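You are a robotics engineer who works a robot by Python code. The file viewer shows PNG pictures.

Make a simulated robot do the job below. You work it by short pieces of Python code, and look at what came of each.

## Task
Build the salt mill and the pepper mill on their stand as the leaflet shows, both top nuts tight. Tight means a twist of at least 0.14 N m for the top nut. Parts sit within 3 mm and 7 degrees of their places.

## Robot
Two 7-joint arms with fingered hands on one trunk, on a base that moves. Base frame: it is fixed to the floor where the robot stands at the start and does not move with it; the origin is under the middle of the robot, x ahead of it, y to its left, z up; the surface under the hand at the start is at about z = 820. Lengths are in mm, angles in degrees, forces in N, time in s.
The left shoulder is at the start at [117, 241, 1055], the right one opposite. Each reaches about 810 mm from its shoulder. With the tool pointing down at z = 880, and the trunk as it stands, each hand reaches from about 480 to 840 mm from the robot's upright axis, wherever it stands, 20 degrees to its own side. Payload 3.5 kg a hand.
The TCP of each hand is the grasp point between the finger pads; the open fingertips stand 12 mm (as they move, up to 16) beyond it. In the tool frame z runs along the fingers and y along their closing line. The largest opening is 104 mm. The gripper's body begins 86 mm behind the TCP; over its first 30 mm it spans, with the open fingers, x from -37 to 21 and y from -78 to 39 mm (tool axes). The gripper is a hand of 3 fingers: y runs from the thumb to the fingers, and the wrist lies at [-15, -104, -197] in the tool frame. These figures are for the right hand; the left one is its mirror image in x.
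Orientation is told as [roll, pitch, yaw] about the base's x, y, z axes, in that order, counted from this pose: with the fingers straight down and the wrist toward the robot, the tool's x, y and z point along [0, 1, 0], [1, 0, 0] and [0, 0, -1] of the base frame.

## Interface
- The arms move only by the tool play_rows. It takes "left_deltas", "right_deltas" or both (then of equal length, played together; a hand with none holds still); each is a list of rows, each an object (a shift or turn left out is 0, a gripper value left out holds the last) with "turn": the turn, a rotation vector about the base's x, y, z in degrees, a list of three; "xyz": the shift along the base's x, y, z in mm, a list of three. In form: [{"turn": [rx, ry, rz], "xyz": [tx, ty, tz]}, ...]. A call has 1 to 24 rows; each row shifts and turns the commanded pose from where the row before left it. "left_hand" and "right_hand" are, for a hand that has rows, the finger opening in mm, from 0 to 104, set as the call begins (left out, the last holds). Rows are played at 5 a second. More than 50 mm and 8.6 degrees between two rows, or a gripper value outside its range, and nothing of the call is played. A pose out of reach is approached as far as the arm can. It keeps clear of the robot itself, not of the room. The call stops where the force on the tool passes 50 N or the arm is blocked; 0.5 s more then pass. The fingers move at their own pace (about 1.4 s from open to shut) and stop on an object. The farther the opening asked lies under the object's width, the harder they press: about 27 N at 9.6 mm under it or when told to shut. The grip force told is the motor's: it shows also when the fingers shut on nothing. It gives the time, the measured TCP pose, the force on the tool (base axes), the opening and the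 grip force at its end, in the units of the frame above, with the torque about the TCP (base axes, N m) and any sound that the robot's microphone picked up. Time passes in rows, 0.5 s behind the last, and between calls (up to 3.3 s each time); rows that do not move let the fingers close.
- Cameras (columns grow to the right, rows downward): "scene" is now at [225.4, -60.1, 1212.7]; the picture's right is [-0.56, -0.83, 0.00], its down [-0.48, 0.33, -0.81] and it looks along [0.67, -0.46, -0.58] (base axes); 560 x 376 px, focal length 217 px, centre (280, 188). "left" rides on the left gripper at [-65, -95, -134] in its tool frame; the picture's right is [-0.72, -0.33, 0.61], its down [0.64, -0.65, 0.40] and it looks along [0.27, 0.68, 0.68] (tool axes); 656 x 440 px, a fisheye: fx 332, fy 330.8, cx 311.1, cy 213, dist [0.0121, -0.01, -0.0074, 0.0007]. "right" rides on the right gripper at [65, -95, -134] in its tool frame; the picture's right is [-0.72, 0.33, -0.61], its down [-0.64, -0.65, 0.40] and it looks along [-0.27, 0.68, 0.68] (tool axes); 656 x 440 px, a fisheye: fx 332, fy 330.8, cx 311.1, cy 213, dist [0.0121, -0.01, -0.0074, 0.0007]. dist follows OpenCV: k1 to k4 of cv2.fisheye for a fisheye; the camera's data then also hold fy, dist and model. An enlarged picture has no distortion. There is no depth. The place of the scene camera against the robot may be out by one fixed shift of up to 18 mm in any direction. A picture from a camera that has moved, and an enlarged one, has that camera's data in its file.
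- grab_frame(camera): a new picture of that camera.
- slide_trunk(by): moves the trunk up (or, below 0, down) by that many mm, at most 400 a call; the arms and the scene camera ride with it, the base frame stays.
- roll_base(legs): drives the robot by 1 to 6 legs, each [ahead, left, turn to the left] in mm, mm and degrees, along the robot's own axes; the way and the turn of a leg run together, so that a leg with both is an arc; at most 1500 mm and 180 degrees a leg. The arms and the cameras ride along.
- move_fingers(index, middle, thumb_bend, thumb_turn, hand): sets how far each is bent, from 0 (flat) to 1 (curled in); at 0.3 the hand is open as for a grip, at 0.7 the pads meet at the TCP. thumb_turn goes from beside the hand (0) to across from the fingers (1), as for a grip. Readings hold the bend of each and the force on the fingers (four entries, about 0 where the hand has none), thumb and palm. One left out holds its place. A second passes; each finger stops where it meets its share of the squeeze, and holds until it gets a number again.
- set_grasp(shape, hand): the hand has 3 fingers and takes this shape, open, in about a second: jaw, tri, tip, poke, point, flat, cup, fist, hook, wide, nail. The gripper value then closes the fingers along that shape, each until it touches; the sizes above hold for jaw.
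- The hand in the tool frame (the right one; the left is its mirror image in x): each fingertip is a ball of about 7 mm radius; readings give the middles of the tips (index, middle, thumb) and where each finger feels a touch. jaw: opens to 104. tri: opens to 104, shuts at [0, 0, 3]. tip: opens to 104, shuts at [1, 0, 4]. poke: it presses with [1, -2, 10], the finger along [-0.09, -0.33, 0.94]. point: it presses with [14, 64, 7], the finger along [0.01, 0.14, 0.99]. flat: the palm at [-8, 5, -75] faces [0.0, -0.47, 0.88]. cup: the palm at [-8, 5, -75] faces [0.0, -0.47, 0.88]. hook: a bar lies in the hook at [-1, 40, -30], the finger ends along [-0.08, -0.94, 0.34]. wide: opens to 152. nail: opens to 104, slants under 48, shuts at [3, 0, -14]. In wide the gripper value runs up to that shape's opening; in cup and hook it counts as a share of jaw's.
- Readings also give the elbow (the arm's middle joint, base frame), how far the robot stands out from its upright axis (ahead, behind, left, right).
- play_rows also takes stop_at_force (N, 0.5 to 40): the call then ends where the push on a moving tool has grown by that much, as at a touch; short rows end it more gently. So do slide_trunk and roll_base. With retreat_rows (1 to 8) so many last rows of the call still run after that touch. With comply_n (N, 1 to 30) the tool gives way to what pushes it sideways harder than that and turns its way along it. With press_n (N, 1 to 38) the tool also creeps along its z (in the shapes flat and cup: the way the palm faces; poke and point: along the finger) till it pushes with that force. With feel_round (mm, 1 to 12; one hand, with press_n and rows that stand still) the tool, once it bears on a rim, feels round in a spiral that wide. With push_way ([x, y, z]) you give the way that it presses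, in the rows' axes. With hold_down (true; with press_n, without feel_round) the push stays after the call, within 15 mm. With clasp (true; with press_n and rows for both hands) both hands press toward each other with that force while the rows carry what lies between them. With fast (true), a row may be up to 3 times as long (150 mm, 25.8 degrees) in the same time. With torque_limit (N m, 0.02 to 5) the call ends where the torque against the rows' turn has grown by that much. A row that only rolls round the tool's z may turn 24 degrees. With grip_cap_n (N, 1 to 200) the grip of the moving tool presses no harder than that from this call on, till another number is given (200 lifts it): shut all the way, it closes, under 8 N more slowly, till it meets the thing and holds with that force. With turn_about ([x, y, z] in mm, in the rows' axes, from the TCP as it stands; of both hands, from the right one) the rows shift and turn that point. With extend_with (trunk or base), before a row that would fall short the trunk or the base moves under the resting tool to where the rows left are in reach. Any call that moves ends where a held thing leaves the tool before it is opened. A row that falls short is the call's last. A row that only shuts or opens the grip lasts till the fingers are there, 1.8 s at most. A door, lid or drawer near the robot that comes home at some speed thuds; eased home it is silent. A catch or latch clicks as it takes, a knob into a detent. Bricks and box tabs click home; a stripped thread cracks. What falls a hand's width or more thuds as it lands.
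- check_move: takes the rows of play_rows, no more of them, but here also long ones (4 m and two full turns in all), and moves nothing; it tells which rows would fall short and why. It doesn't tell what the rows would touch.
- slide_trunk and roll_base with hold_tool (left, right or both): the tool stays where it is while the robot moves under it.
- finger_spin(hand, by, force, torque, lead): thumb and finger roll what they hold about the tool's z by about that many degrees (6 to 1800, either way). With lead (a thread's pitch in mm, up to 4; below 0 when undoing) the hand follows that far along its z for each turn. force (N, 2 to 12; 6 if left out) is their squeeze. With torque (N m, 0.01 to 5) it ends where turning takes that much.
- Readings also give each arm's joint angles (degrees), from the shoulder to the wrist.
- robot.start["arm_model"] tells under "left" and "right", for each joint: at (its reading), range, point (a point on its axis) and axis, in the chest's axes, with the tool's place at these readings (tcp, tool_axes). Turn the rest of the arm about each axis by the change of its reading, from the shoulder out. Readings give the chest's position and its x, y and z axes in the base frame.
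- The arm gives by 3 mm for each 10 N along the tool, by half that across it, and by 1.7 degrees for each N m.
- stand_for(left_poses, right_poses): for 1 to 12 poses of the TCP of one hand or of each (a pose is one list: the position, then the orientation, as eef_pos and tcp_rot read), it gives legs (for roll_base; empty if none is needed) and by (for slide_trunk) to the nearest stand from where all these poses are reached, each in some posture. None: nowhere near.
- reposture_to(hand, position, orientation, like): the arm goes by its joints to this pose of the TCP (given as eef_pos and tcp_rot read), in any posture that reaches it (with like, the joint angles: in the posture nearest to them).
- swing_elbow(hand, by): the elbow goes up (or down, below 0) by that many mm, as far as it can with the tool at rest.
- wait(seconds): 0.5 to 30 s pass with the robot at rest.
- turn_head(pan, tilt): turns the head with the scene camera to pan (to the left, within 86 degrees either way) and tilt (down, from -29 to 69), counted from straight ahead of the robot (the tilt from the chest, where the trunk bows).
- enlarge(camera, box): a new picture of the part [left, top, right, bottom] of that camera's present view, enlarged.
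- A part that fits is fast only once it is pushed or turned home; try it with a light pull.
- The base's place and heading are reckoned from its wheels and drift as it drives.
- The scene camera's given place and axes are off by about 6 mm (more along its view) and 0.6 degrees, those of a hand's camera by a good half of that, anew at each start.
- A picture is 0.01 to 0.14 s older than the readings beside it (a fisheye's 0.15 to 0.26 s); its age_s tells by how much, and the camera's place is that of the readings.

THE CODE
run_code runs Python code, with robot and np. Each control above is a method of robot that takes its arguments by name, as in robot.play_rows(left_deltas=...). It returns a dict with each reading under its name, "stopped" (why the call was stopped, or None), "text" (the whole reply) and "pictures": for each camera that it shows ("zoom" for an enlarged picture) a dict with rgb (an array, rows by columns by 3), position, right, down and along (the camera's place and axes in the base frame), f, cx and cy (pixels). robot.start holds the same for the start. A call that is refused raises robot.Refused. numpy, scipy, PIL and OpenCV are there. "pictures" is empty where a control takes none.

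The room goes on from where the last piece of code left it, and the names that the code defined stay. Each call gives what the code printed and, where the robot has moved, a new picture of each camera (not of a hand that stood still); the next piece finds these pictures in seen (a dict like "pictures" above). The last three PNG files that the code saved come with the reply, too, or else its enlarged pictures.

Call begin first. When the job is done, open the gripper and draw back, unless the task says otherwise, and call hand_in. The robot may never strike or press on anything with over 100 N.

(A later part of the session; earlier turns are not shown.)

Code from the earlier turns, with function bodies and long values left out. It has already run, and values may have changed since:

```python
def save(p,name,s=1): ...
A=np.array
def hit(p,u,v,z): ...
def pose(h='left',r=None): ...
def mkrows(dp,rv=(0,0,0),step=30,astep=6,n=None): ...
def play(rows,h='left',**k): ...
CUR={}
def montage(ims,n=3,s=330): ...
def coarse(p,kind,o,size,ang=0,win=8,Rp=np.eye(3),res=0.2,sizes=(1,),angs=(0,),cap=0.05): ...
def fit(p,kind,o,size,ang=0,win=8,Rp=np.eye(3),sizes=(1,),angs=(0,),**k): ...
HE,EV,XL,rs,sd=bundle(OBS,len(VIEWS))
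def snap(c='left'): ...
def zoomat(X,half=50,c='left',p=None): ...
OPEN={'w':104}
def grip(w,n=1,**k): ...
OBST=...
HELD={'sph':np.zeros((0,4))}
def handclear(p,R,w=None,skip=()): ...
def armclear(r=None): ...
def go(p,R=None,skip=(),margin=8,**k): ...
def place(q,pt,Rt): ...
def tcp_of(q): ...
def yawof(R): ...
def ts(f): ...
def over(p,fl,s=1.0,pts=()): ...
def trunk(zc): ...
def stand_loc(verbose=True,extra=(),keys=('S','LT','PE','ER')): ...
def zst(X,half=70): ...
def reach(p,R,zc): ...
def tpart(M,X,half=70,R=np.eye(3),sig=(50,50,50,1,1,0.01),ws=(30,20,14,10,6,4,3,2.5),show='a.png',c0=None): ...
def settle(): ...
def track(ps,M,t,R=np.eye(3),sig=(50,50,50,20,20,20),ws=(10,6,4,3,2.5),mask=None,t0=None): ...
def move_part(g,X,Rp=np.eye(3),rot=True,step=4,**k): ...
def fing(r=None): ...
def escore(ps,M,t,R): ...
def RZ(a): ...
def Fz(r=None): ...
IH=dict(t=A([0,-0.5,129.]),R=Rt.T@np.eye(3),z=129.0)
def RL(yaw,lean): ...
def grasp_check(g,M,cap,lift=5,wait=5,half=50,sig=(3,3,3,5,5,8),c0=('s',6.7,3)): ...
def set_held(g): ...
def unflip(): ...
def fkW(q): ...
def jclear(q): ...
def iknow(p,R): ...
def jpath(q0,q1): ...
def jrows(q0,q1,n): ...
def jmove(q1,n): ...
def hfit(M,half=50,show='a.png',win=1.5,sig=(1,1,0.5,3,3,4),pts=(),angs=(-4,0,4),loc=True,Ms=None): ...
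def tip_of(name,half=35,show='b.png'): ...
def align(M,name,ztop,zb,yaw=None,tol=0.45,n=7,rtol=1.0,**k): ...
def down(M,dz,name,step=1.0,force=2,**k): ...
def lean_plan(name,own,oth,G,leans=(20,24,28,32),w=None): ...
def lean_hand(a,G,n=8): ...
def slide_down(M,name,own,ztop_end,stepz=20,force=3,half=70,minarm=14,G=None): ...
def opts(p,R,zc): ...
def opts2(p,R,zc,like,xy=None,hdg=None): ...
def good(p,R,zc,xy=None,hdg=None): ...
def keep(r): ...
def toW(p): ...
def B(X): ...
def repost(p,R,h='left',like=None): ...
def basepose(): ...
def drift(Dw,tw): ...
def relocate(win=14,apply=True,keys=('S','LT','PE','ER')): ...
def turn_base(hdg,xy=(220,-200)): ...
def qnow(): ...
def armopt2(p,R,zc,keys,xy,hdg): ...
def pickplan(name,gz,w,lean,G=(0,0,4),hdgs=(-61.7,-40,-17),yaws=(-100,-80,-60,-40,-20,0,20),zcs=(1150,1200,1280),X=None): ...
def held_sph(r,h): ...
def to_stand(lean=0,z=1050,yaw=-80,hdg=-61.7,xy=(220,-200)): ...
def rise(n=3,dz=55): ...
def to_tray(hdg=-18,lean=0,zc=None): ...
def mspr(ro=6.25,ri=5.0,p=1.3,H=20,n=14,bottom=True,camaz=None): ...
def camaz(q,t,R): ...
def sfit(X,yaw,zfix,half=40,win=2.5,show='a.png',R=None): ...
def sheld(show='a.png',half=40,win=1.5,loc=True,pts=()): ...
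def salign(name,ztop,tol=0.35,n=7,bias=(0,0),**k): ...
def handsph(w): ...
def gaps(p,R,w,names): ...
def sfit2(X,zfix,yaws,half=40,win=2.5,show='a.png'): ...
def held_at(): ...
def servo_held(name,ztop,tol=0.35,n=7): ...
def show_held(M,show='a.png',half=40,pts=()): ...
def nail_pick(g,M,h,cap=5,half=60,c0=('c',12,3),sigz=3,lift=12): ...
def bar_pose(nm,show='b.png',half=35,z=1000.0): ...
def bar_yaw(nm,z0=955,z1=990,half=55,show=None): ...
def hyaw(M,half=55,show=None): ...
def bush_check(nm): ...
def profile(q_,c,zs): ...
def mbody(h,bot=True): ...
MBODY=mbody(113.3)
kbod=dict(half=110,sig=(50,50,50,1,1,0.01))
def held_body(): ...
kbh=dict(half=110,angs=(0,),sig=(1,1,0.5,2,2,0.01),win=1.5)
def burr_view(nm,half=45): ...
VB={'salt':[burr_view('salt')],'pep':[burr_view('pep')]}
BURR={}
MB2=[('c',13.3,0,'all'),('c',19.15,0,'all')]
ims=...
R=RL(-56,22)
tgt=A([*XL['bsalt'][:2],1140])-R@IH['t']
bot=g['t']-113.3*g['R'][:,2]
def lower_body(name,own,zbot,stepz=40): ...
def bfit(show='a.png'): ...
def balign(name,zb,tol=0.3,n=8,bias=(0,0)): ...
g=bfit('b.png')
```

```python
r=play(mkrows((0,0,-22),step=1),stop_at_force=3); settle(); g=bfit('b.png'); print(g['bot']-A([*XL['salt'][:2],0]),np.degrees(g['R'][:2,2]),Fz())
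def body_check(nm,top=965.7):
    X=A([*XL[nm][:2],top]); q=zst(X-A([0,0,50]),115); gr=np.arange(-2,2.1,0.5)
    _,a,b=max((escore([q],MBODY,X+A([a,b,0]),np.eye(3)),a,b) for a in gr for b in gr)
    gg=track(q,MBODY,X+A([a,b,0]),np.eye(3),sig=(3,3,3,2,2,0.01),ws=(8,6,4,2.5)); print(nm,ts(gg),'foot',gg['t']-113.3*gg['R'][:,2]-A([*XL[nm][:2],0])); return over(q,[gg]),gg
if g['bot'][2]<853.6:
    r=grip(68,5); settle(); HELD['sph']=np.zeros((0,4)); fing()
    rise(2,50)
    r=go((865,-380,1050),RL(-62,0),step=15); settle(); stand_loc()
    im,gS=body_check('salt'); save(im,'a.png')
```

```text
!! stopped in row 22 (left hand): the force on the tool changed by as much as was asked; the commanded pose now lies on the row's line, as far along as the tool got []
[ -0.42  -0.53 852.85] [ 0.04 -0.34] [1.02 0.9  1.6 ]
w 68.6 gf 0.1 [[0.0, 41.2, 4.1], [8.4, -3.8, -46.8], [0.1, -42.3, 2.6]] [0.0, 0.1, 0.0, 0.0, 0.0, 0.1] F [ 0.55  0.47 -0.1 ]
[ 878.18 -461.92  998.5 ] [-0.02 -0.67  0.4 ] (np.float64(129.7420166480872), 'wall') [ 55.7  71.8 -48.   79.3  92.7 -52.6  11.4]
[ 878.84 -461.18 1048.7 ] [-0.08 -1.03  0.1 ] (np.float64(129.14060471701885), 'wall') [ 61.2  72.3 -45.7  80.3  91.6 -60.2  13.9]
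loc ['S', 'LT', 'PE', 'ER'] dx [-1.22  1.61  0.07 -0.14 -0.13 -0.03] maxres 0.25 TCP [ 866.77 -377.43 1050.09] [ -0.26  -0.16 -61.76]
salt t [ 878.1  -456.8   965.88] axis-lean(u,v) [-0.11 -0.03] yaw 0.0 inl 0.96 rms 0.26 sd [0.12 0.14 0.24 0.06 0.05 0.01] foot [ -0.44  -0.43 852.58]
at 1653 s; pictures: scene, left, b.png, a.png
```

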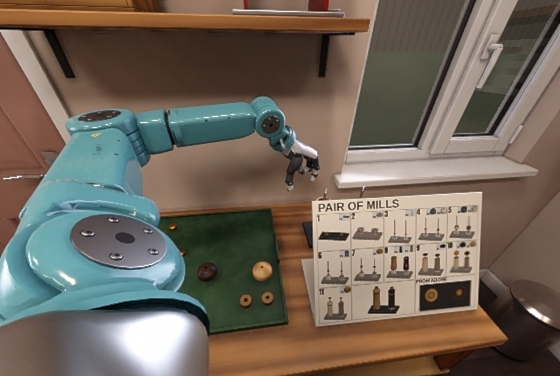

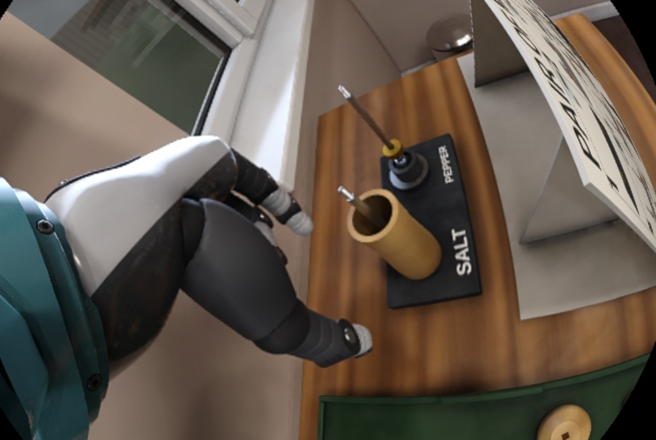

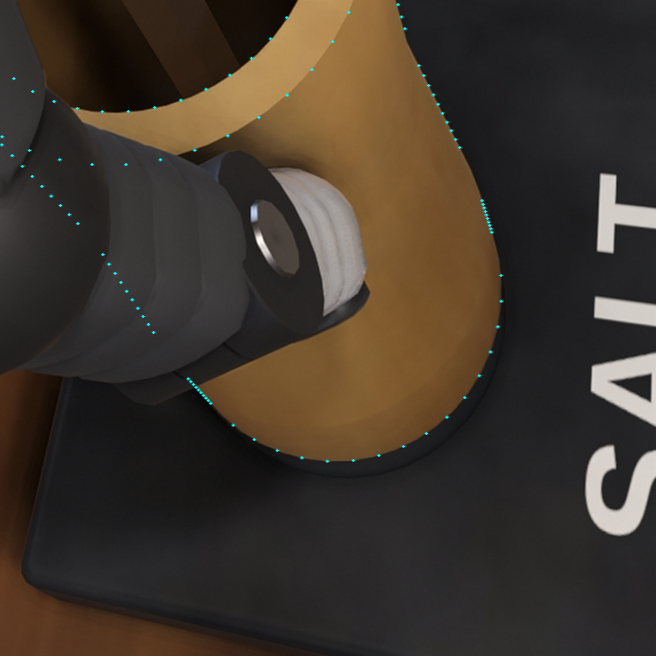

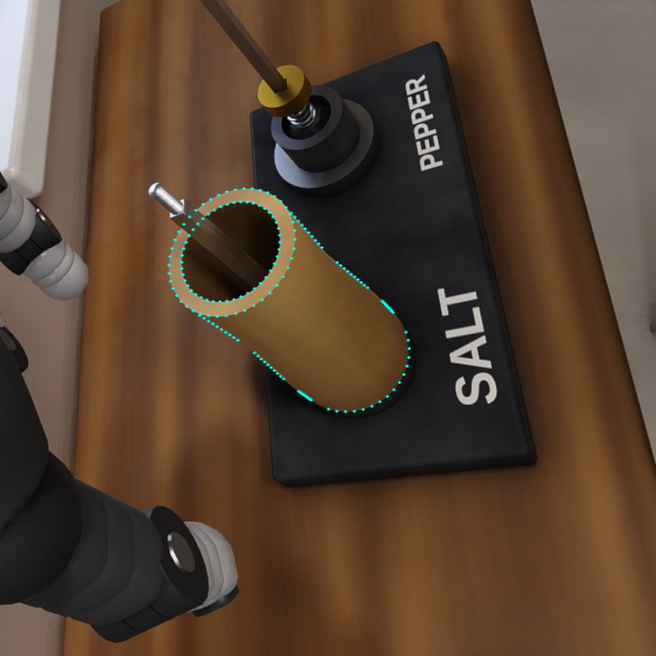

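```python
OBST['bS']=(878.3,-456.7,27,966); OBST.pop('spS'); OBST.pop('rS')
r=grip(70,1,grip_cap_n=12)
to_tray(-17,10,1230)
R=RL(-25,22)
r=go((799,121,1010),R,step=12); r=go((799,121,975),R,step=10,skip=('bodyD',)); settle(); print(qnow())
g=tpart(MBODY,(799,120,941.5),c0=('c',25,8),**kbod,show='b.png')
assert g['inl']>0.4
def center_body(g,dtop=18):
    for it in range(5):
        Rt=tcp_of(CUR['left'])[1]; d=g['t']-(Rt@A([0.2,-1.0,3.4])+A([0,0,dtop])); print('  off',d)
        if (np.hypot(*d[:2])<0.8 and abs(d[2])<1) or it==4: break
        rows=mkrows((d[0],d[1],d[2]*0.3),step=5)+mkrows((0,0,d[2]*0.7+0.5),step=3) if d[2]<-8 else mkrows(d*0.8,step=1.5)
        r=play(rows,stop_at_force=2.5); settle(); g=tpart(MBODY,g['W'],c0=('c',25,3),**kbod)
    return g
g=center_body(g); fing()
```

```text
base (array([ 219.24, -197.53,    0.  ]), np.float64(-17.358359721541433)) None
q [ 57.3 101.6 -56.3  99.5 116.8 -51.  -18.5]
[ 52.4  87.8 -58.7  86.2 122.7 -45.9 -18.8]
t [ -2.58  -1.65 -34.3 ] axis-lean(u,v) [ 0.01 -0.01] yaw -0.0 inl 0.71 rms 0.27 sd [0.11 0.08 0.21 0.05 0.05 0.01] W [797.72 118.91 942.18]
  off [ -1.22  -1.07 -49.07]
t [-1.72 -0.17 13.44] axis-lean(u,v) [-0.02 -0.06] yaw -0.0 inl 0.66 rms 0.33 sd [0.08 0.06 0.14 0.04 0.04 0.01] W [796.93 118.55 941.2 ]
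  off [-0.37  0.41 -1.33]
t [-1.73 -0.13 14.5 ] axis-lean(u,v) [-0.06  0.01] yaw -0.0 inl 0.66 rms 0.33 sd [0.08 0.06 0.14 0.04 0.04 0.01] W [797.97 118.95 941.05]
  off [-0.38  0.45 -0.27]
w 70.1 gf 0.0 [[-0.3, 41.7, 4.4], [8.4, -3.8, -46.8], [0.4, -42.5, 3.1]] [0.1, 0.0, 0.1, 0.0, 0.0, 0.0] F [ 0.19 -0.9  -0.5 ]
at 1668 s; pictures: scene, right, left, b.png, a.png
```

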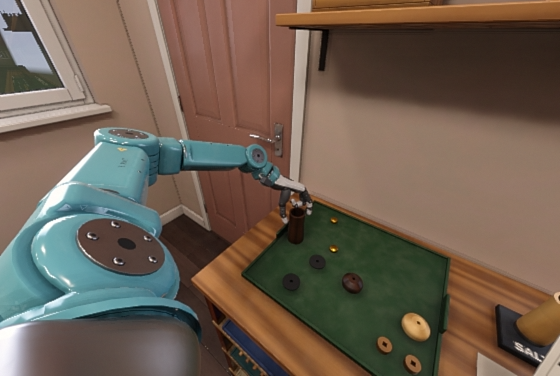

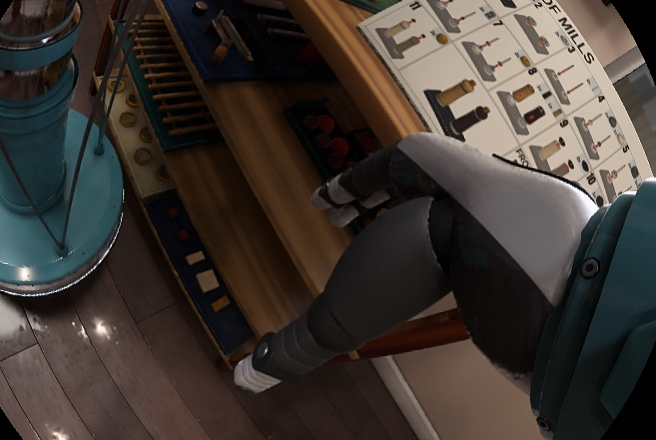

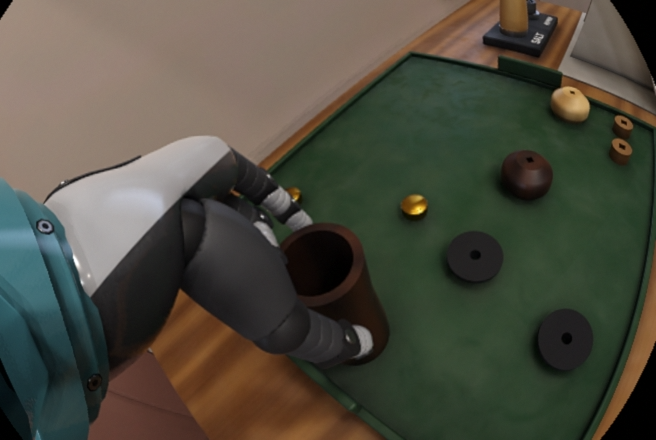

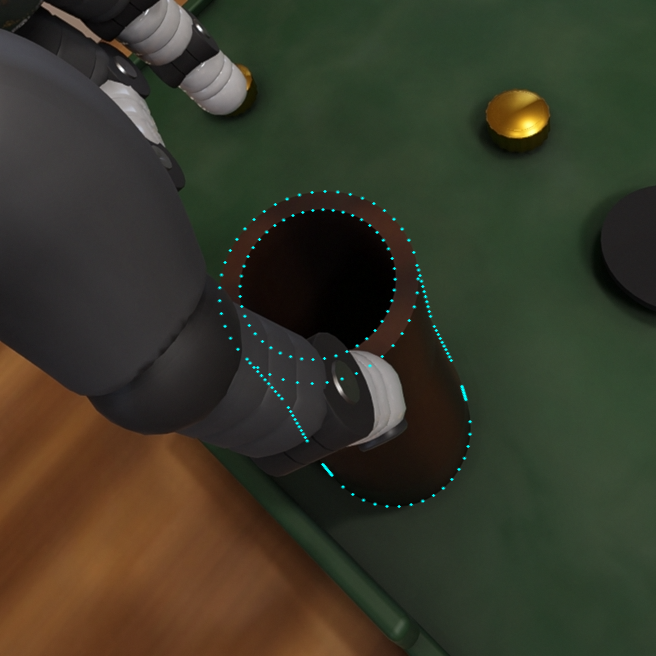

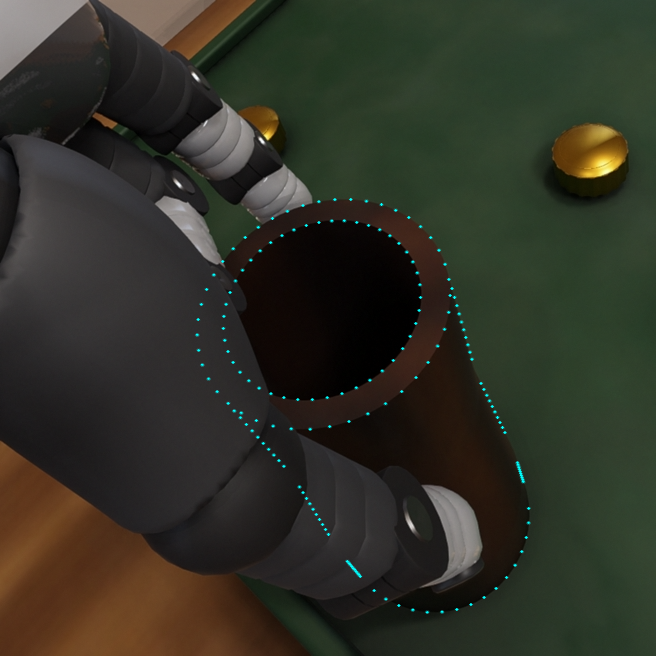

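```python
g=grasp_check(g,MBODY,12,lift=8,wait=4,half=110,sig=(3,3,3,3,3,0.01),c0=('c',25,2))
assert g['inl']>0.5 and g['W'][2]>947
set_held(g); OBST.pop('bodyD'); held_body()
r=go(pose()[0]+A([0,-5,40]),step=8,margin=0)
to_stand(22,z=1070,yaw=-70)
g=hfit(MBODY,loc=False,**kbh); print(ts(g),IH['t'])
for yaw in (-85,-75,-65,-55):
    R=RL(yaw,22)
    for top in (1140,966):
        p=A([*XL['bpep'][:2],top])-R@IH['t']; print(yaw,top,'hand %.0f %s'%handclear(p,R,skip=('shP','spP','rP')),[(zc,round(reach(p,R,zc)),np.round(armopt2(p,R,zc,('shS',),basepose()[0],basepose()[1])[0])) for zc in (1130,1170,1210,1250)])
```

```text
w 43.6 gf 11.9 [[-0.7, 27.2, 4.1], [8.3, -4.3, -58.1], [0.0, -32.0, 2.9]] [11.4, 0.0, 0.0, 0.0, 11.3, 0.0] F [ 0.04 -0.09 -0.4 ]
t [-2.09 -0.19 14.49] axis-lean(u,v) [-0.21  0.07] yaw -0.0 inl 0.70 rms 0.33 sd [0.08 0.06 0.13 0.04 0.04 0.01] W [797.56 118.93 941.09]
w 43.1 gf 11.6 [[-0.7, 27.2, 4.1], [8.8, -2.9, -59.5], [0.0, -32.0, 2.9]] [11.3, 0.1, 0.1, 0.0, 11.3, 0.0] F [ 0.23 -0.99 -1.1 ]
t [-2.12 -0.12 14.41] axis-lean(u,v) [-0.27  0.31] yaw 0.0 inl 0.70 rms 0.33 sd [0.08 0.06 0.14 0.04 0.04 0.01] W [796.34 120.17 948.19]
w 43.1 gf 12.4 [[-0.7, 27.2, 4.1], [8.8, -2.9, -59.5], [0.0, -32.0, 2.9]] [11.3, 0.0, 0.1, 0.1, 11.3, 0.0] F [ 0.23  0.22 -0.8 ]
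t [-2.15 -0.11 14.45] axis-lean(u,v) [-0.26  0.31] yaw 0.0 inl 0.71 rms 0.33 sd [0.08 0.06 0.13 0.04 0.04 0.01] W [796.29 120.17 948.21]
q [ 62.7 112.5 -66.3  98.8 137.8 -54.8 -27.8]
base (array([ 214.8 , -195.27,    0.  ]), np.float64(-62.058359721541436)) None
relocate ['S', 'LT', 'PE', 'ER'] seen-true [-2.37  0.09  0.  ] fix [ 2.61  0.38 -0.04]
loc ['S', 'LT', 'PE', 'ER'] dx [-0.4   0.46 -1.03  0.05  0.02  0.06] maxres 0.33 TCP [ 834.83 -261.93 1069.66] [-21.84   0.04 -70.6 ]
w 42.7 gf 12.6 [[-0.8, 27.4, 4.0], [8.8, -2.9, -59.5], [-0.4, -32.0, 2.9]] [11.0, 0.1, 0.0, 0.0, 11.0, 0.1] F [ 1.6   0.84 -0.4 ]
t [ 833.69 -260.56 1083.87] axis-lean(u,v) [-0.1  -0.48] yaw -45.7 inl 0.68 rms 0.31 sd [0.03 0.09 0.14 0.04 0.03 0.01] [ -5.87  -1.69 -12.96]
-85 1140 hand 50 shelf [(1130, -99, np.int64(-99)), (1170, -99, np.int64(-99)), (1210, -99, np.int64(-99)), (1250, -99, np.int64(-99))]
-85 966 hand 47 shS [(1130, 16, np.float64(48.0)), (1170, -2, np.float64(-99.0)), (1210, -99, np.int64(-99)), (1250, -99, np.int64(-99))]
-75 1140 hand 50 shelf [(1130, 11, np.float64(87.0)), (1170, 12, np.float64(87.0)), (1210, 9, np.float64(87.0)), (1250, -2, np.float64(-99.0))]
-75 966 hand 35 shS [(1130, 32, np.float64(72.0)), (1170, 25, np.float64(70.0)), (1210, 12, np.float64(59.0)), (1250, -99, np.int64(-99))]
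-65 1140 hand 50 shelf [(1130, 29, np.float64(109.0)), (1170, 29, np.float64(109.0)), (1210, 28, np.float64(109.0)), (1250, 24, np.float64(109.0))]
-65 966 hand 25 shS [(1130, 44, np.float64(72.0)), (1170, 38, np.float64(72.0)), (1210, 30, np.float64(72.0)), (1250, 16, np.float64(68.0))]
-55 1140 hand 50 shelf [(1130, 40, np.float64(133.0)), (1170, 41, np.float64(133.0)), (1210, 40, np.float64(133.0)), (1250, 37, np.float64(133.0))]
-55 966 hand 17 shS [(1130, 53, np.float64(68.0)), (1170, 48, np.float64(68.0)), (1210, 41, np.float64(68.0)), (1250, 31, np.float64(68.0))]
at 1685 s; pictures: scene, right, left, a.png
```

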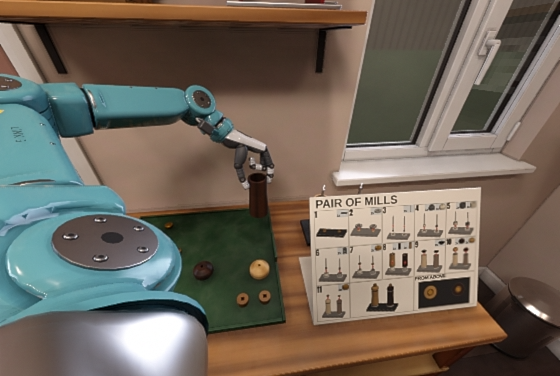

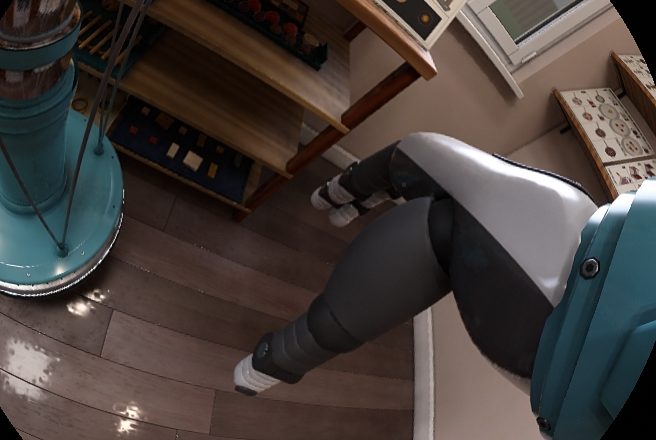

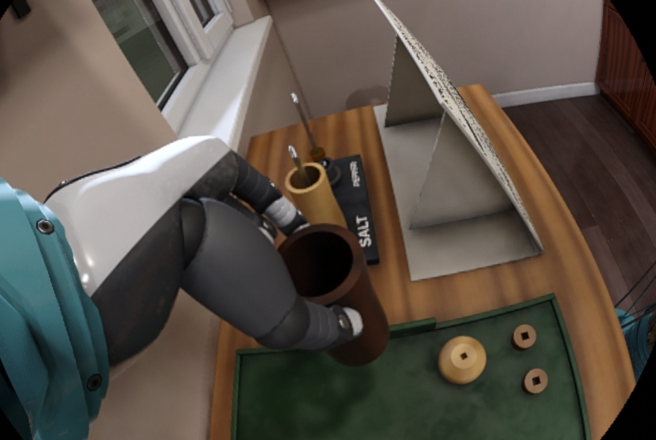

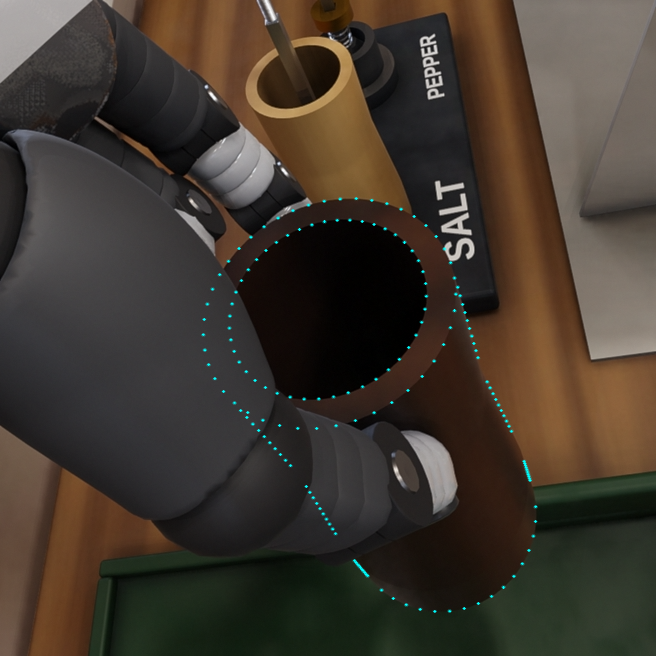

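```python
R=RL(-68,22); r=go((860,-350,1075),R,step=12); r=trunk(1170)
r=go((865,-370,1129),R,step=12); print(qnow(),armclear(),handclear(*pose()))
tgt=A([*XL['bpep'][:2],1142])-R@IH['t']
r=go(tgt,R,step=10,margin=1); settle(); print(qnow(),armclear())
g=hfit(MBODY,**kbh); bot=g['t']-113.3*g['R'][:,2]; print(ts(g),bot-A([*XL['bpep'][:2],0]))
print(handclear(A([*XL['bpep'][:2],966])-R@IH['t'],R,w=64,skip=('shP','spP','rP')))
if np.hypot(*(bot-XL['bpep'])[:2])<6 and g['inl']>0.45: g=lower_body('bpep','shP',882,stepz=37)
```

```text
[ 70.3  87.7 -33.   85.  109.7 -82.5   2.1] (np.float64(54.79769029371141), 'shelf') (np.float64(47.96387955158207), 'shelf')
[ 96.8  44.4 -40.5  46.6  78.3 -87.3  -0.9] (np.float64(55.10810455665569), 'shelf')
t [ 876.87 -574.95 1143.03] axis-lean(u,v) [-0.17 -0.21] yaw -43.0 inl 0.59 rms 0.35 sd [0.04 0.1  0.15 0.05 0.03 0.01] [  -1.63    2.44 1029.73]
(np.float64(27.476938151930298), 'shS')
  bottom [ -0.79  -0.06 992.58] lean [ 0.19 -0.36] inl 0.60 F [-0.36  0.06 -2.1 ] arm 70 leaf [ 90.6  45.8 -39.2  49.9  79.1 -83.7  -1.1]
  bottom [  1.28   0.61 955.16] lean [-0.08 -0.39] inl 0.59 F [ 0.81  0.15 -1.  ] arm 60 leaf [ 84.5  47.1 -38.   52.8  79.9 -80.   -1.7]
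  bottom [ -0.73   1.34 916.08] lean [ 0.2 -0.4] inl 0.64 F [ 0.02 -0.76 -0.1 ] arm 53 leaf [ 78.4  48.1 -36.9  55.5  80.6 -76.2  -2.2]
  bottom [ -0.16  -1.89 881.76] lean [ 0.19 -0.23] inl 0.68 F [ 0.56 -0.51 -0.5 ] arm 44 leaf [ 74.5  47.4 -36.3  54.7  80.7 -72.6  -4.2]
at 1708 s; pictures: scene, right, left, a.png
```

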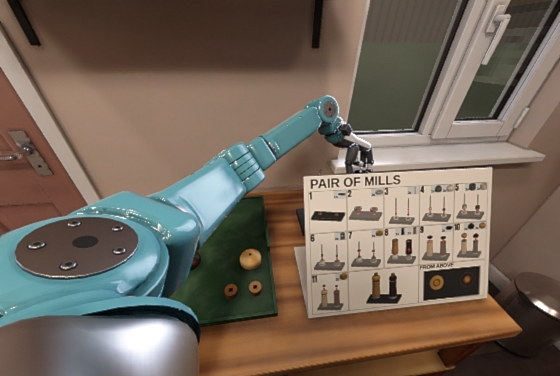

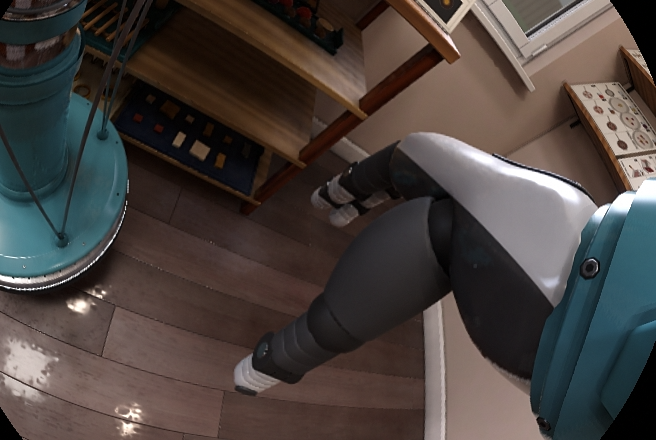

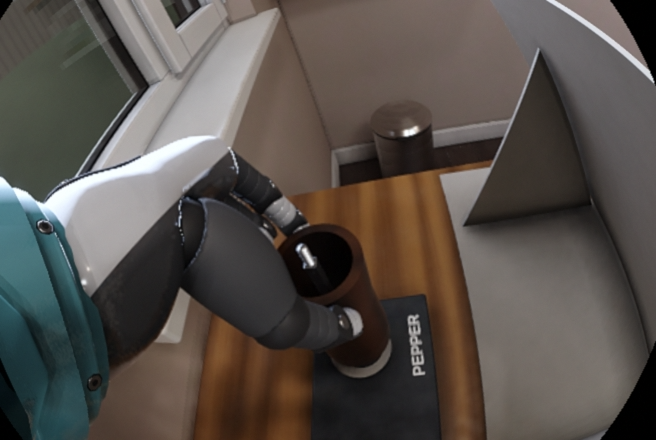

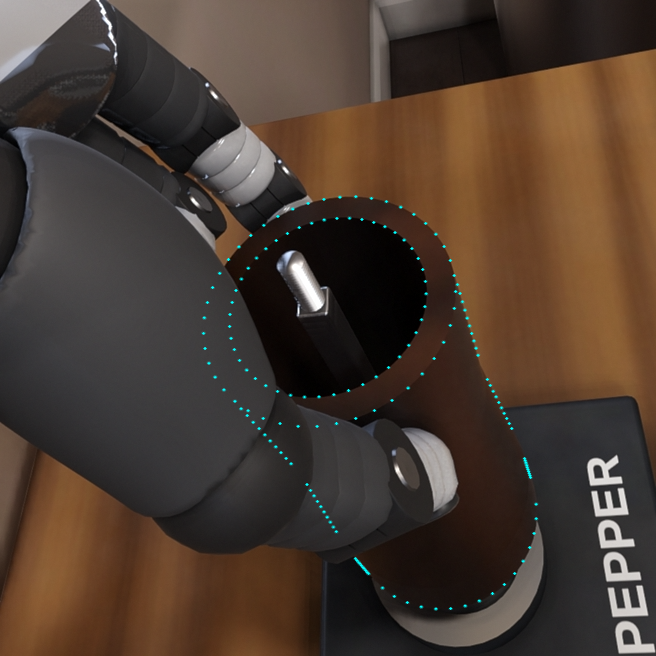

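```python
g=balign('bpep',878.3,tol=0.45,bias=(0.15,0.1))
r=play(mkrows((0,0,-7),step=0.5),stop_at_force=2); settle(); g=bfit('b.png'); print(g['bot']-A([*XL['bpep'][:2],0]),np.degrees(g['R'][:2,2]),Fz())
```

```text
bottom err [-0.46 -1.95  3.4 ] lean [ 0.28 -0.2 ] inl 0.64 [ 0.04 -0.09 -1.3 ]
  bottom err [-0.31  1.24  1.58] lean [ 0.2  -0.33] inl 0.67 [-0.29 -0.57 -0.8 ]
  bottom err [-0.38 -0.47  0.14] lean [ 0.16 -0.35] inl 0.65 [-0.47  0.55  0.  ]
  bottom err [ 0.27 -0.59 -1.3 ] lean [ 0.23 -0.34] inl 0.66 [ 0.23  0.22 -1.1 ]
  bottom err [0.55 0.78 0.15] lean [ 0.22 -0.31] inl 0.62 [-0.6  0.6 -1.6]
  bottom err [1.13 0.38 0.19] lean [-0.22 -0.07] inl 0.66 [ 0.51  0.56 -1.5 ]
  bottom err [-0.34 -1.   -0.13] lean [-0.17 -0.07] inl 0.61 [-0.34 -0.7  -0.2 ]
  bottom err [-0.14 -0.06 -0.37] lean [-0.17 -0.08] inl 0.64 [ 0.17 -0.14 -0.2 ]
[ -0.72   1.08 872.76] [-0.08 -0.78] [ 0.31 -0.19 -1.1 ]
at 1722 s; pictures: scene, left, a.png, b.png
```

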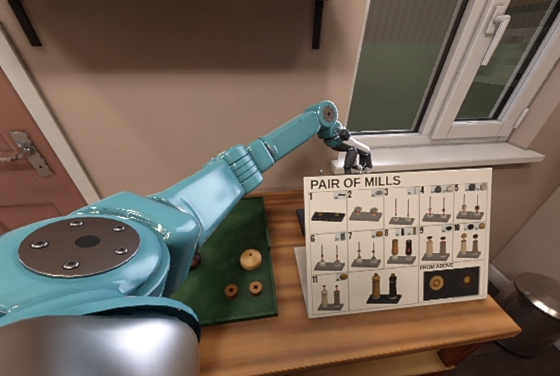

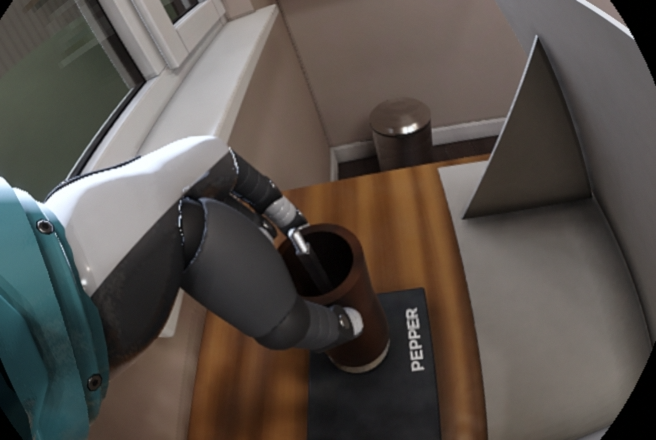

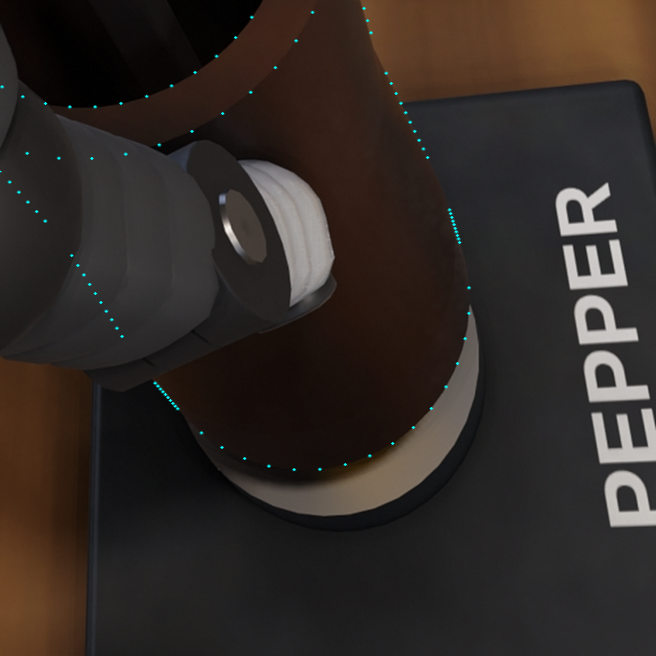

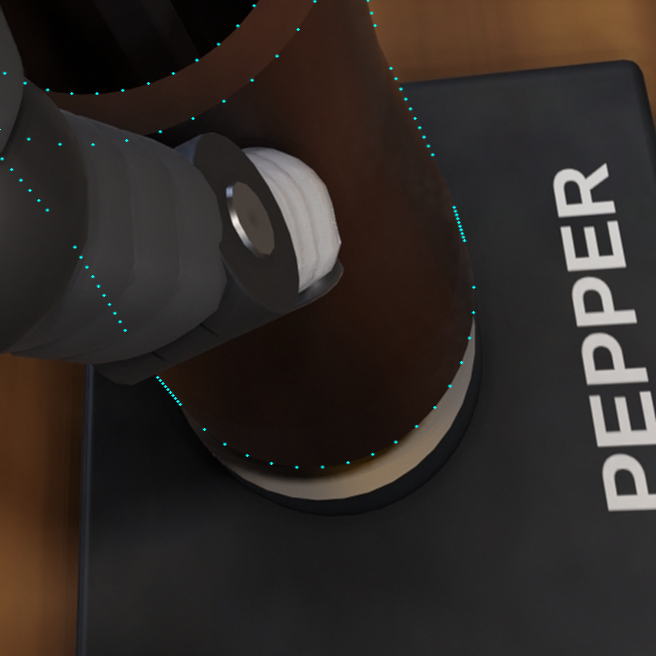

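```python
r=play(mkrows((1.5,0.3,-12),step=1),stop_at_force=3); settle(); g=bfit(None); e=g['bot']-A([*XL['pep'][:2],0]); print(e,np.degrees(g['R'][:2,2]),Fz())
r=play(mkrows((-e[0]*0.7,-e[1]*0.7,-3),step=0.7)+mkrows((0,0,-8),step=0.7),stop_at_force=3); settle(); g=bfit('b.png'); print(g['bot']-A([*XL['pep'][:2],0]),np.degrees(g['R'][:2,2]),Fz())
if g['bot'][2]<853.8:
    r=grip(66,5); settle(); HELD['sph']=np.zeros((0,4)); fing()
    rise(2,50)
    r=go((850,-500,1055),RL(-70,5),step=15); settle(); stand_loc()
    im,gP=body_check('pep'); save(im,'a.png')
```

```text
[ -0.84   1.52 861.35] [ 0.36 -0.76] [-0.07 -0.58 -0.7 ]
!! stopped in row 16 (left hand): the force on the tool changed by as much as was asked; the commanded pose now lies on the row's line, as far along as the tool got []
[  0.04   0.35 852.92] [0.64 0.04] [-0.04 -1.12  0.9 ]
w 68.6 gf 0.1 [[0.0, 39.9, 3.8], [9.6, -4.0, -47.1], [-0.3, -40.7, 3.5]] [0.0, 0.0, 0.0, 0.0, 0.1, 0.0] F [ 0.59  0.16 -0.2 ]
[ 879.98 -580.57  999.  ] [ 0.19  0.31 -0.2 ] (np.float64(48.99496736938399), 'leaf') [ 76.8  47.8 -37.3  54.6  81.1 -74.3  -3.5]
[ 880.  -579.9 1049.1] [ 0.2   0.53 -0.2 ] (np.float64(58.450314392485), 'leaf') [ 83.7  46.8 -37.4  52.7  79.5 -79.9  -2. ]
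loc ['S', 'LT', 'PE', 'ER'] dx [-0.87 -0.04 -1.16  0.02  0.    0.05] maxres 0.13 TCP [ 850.63 -497.98 1057.  ] [ -5.08   0.11 -70.18]
pep t [ 879.79 -577.28  964.68] axis-lean(u,v) [ 0.01 -0.01] yaw -0.0 inl 0.86 rms 0.31 sd [0.13 0.17 0.27 0.07 0.06 0.01] foot [ -0.04  -0.89 851.38]
at 1740 s; pictures: scene, left, b.png, a.png
```

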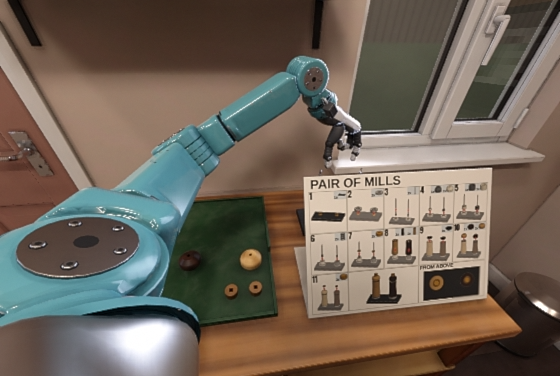

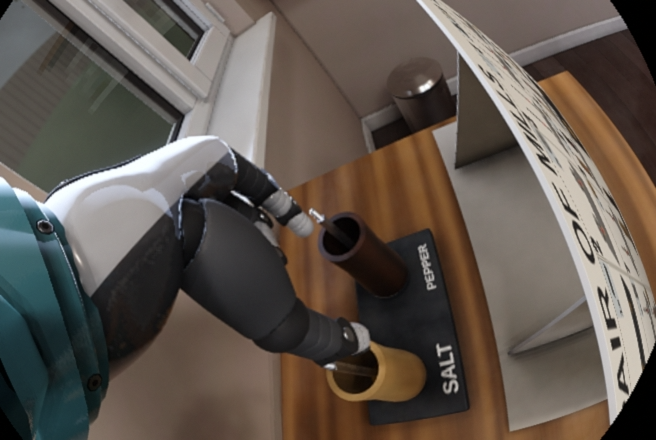

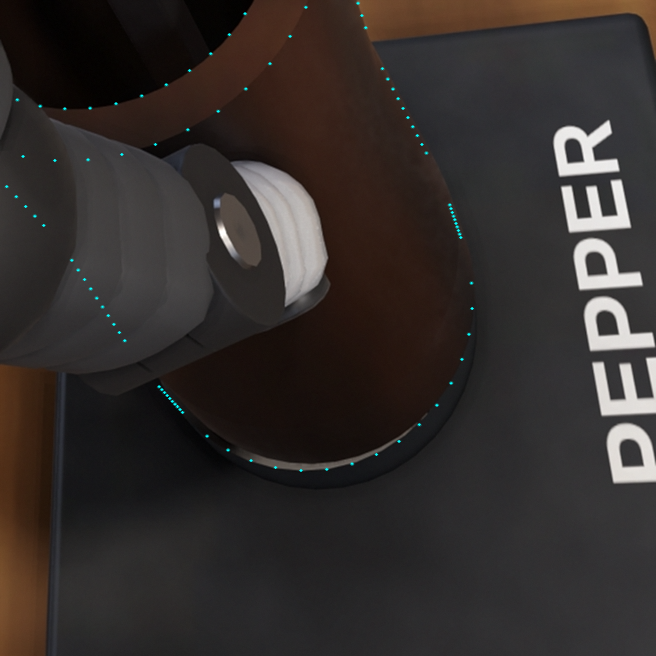

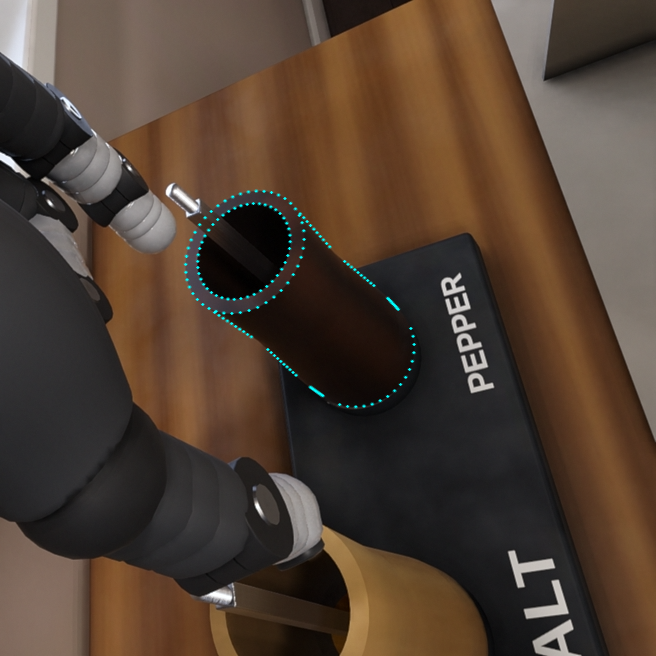

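```python
OBST['bP']=(879.8,-576.8,27,966); OBST.pop('spP'); OBST.pop('rP')
VT={'salt':[],'pep':[]}
def rim_views():
    for nm in VT:
        q_=zoomat(A([*XL[nm][:2],965.7]),70)
        if q_ is not None: VT[nm].append(place(q_,CUR['pt'],CUR['Rt']))
rim_views()
for P_,yw,ln in (((930,-480,1055),-60,10),((925,-370,1050),-50,10),((850,-350,1045),-65,0)):
    r=go(P_,RL(yw,ln),step=15); settle(); stand_loc(); rim_views()
MRIM=[('c',25.0,0,'all'),('c',19.55,0,'all')]; ims=[]
for nm in VT:
    qs=VT[nm][1:] if nm=='salt' else VT[nm]
    gb=track(qs,MRIM,A([*XL[nm][:2],965.7])+A([-0.2,-0.5,0]),np.eye(3),sig=(3,3,3,0.01,0.01,0.01),ws=(10,6,4,2.5)); XL['t'+nm]=gb['t'].copy(); print(nm,ts(gb),gb['t']-A([*XL[nm][:2],0])); ims+=[over(q_,[gb]) for q_ in qs]
save(montage(ims,4,330),'a.png')
r=keep(robot.set_grasp(shape='tri',hand='left')); OPEN['shape']='tri'; r=grip(70,5,grip_cap_n=10)
to_tray(-12,0,1240)
r=go((700,110,1000),RL(-60,0),step=15); r=go((690,100,865),RL(-60,-12),step=12); settle(); print(qnow())
snap(); qD1=zoomat((755,14,838),60); qD2=zoomat((654,38,838),70); save(montage([qD1,qD2],2,656),'b.png')
```

```text
loc ['S', 'LT', 'PE', 'ER'] dx [ 0.19  0.35 -0.94 -0.03  0.04  0.01] maxres 0.09 TCP [ 930.87 -479.84 1055.04] [ -9.79   0.28 -59.84]
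loc ['S', 'LT', 'PE', 'ER'] dx [-0.08  0.41 -0.51  0.01  0.04  0.04] maxres 0.14 TCP [ 924.6  -367.12 1050.  ] [-10.1    0.04 -49.81]
loc ['S', 'LT', 'PE', 'ER'] dx [ 0.64  0.37  0.29 -0.04  0.03  0.01] maxres 0.14 TCP [ 849.06 -349.92 1044.68] [ -0.34  -0.12 -65.11]
salt t [ 878.49 -456.99  965.35] axis-lean(u,v) [0. 0.] yaw 0.0 inl 0.80 rms 0.49 sd [0.02 0.03 0.06 0.01 0.01 0.01] [ -0.28  -0.68 965.35]
pep t [ 879.59 -577.    965.12] axis-lean(u,v) [0. 0.] yaw 0.0 inl 0.86 rms 0.35 sd [0.03 0.05 0.06 0.01 0.01 0.01] [ -0.22  -0.64 965.12]
base (array([ 219.42, -202.44,    0.  ]), np.float64(-11.502033293550248)) None
q [ 56.6 105.3 -56.9 108.7 102.9 -45.2  -9.5]
[ 42.2  87.6 -69.7 112.5  81.8 -21.5 -29.8]
at 1761 s; pictures: scene, right, left, a.png, b.png
```

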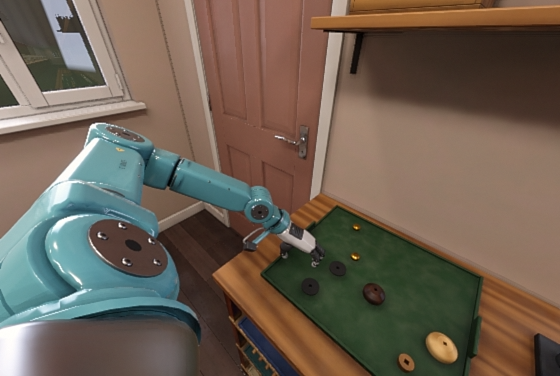

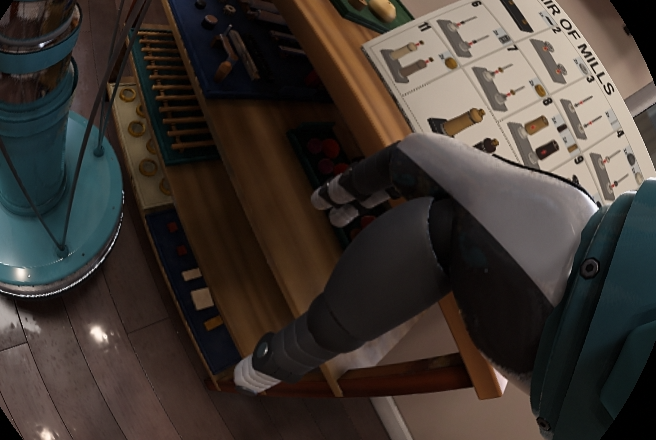

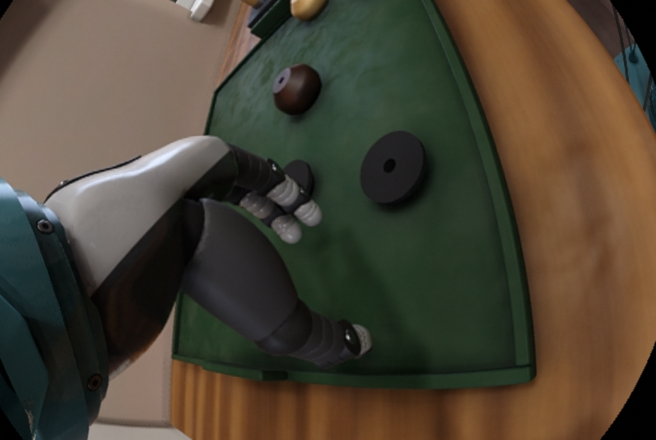

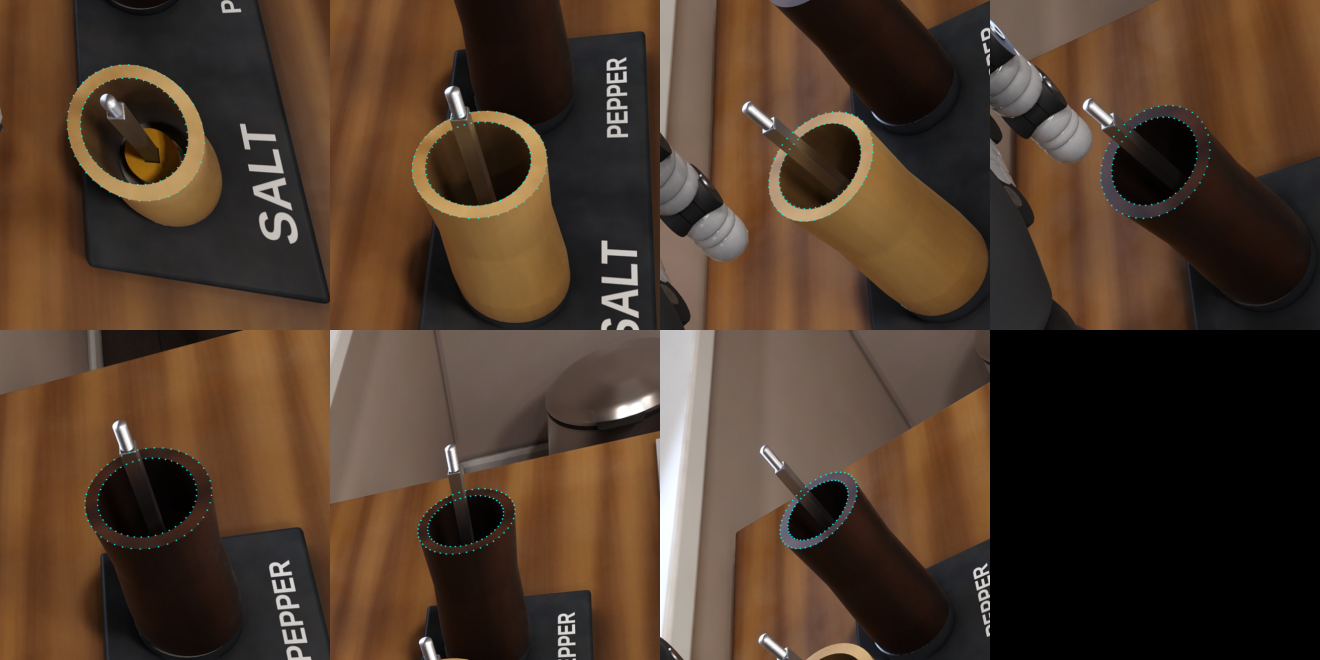

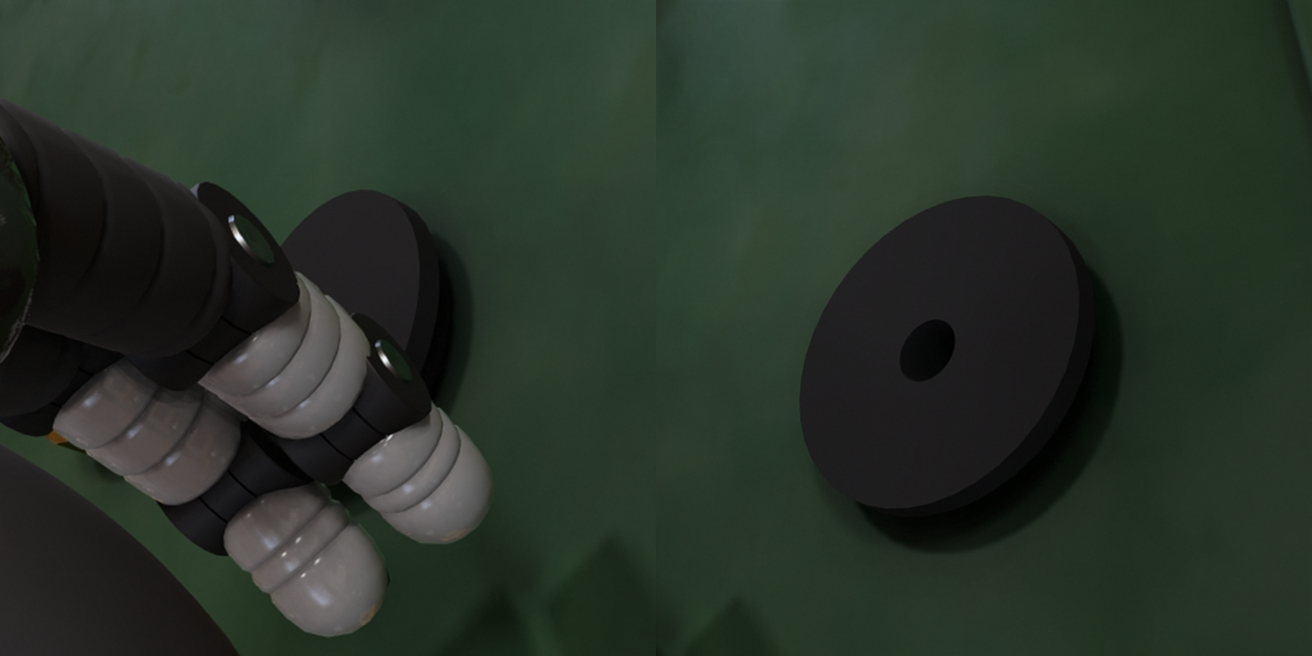

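```python
MDISC=[('c',24.25,0,'all'),('c',4.75,0,'all')]
def bright(im,gm=0.55): return (255*np.clip(im/255.*1.6,0,1)**gm).astype(np.uint8)
o=hit(qD2,928-656,350,840); gd=track(qD2,MDISC,o,np.eye(3),sig=(20,20,20,0.01,0.01,0.01),ws=(20,10,6,4,2.5)); print(ts(gd))
for k in (24.25,4.75): f=fit(qD2,'c',gd['t'],k,win=1); print(f['size'],f['inl'])
print([(th,round(escore([qD2],[('c',24.25,-th,'near',55)],gd['t'],np.eye(3)),2)) for th in np.arange(2,7,0.5)])
o2=hit(qD1,340,305,gd['t'][2]); 
par=coarse(qD1,'c',A([755,14,gd['t'][2]]),24.25,win=8); g1=track(qD1,MDISC[:1],A([755+par[0],14+par[1],gd['t'][2]]),np.eye(3),sig=(5,5,0.01,0.01,0.01,0.01)); print(ts(g1))
ims=[]
for q_,g_ in ((qD1,g1),(qD2,gd)):
    q2=dict(q_); q2['rgb']=bright(q_['rgb']); ims.append(over(q2,[dict(M=[('c',24.25,0,'all'),('c',24.25,-4,'near'),('c',19,827.9-gd['t'][2],'near')],t=g_['t'],R=np.eye(3))]))
save(montage(ims,2,656),'a.png')
```

```text
t [658.25  36.25 838.04] axis-lean(u,v) [-0. -0.] yaw -0.0 inl 0.99 rms 0.24 sd [0.08 0.09 0.12 0.01 0.01 0.01]
24.239765768185073 0.96875
4.791822426154697 1.0
[(np.float64(2.0), np.float64(0.18)), (np.float64(2.5), np.float64(0.42)), (np.float64(3.0), np.float64(1.08)), (np.float64(3.5), np.float64(3.35)), (np.float64(4.0), np.float64(3.74)), (np.float64(4.5), np.float64(3.37)), (np.float64(5.0), np.float64(1.17)), (np.float64(5.5), np.float64(1.33)), (np.float64(6.0), np.float64(1.31)), (np.float64(6.5), np.float64(1.78))]
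t [758.64  12.21 838.04] axis-lean(u,v) [ 0. -0.] yaw -0.0 inl 0.43 rms 0.23 sd [0.06 0.05 0.01 0.01 0.01 0.01]
at 1761 s; pictures: a.png
```

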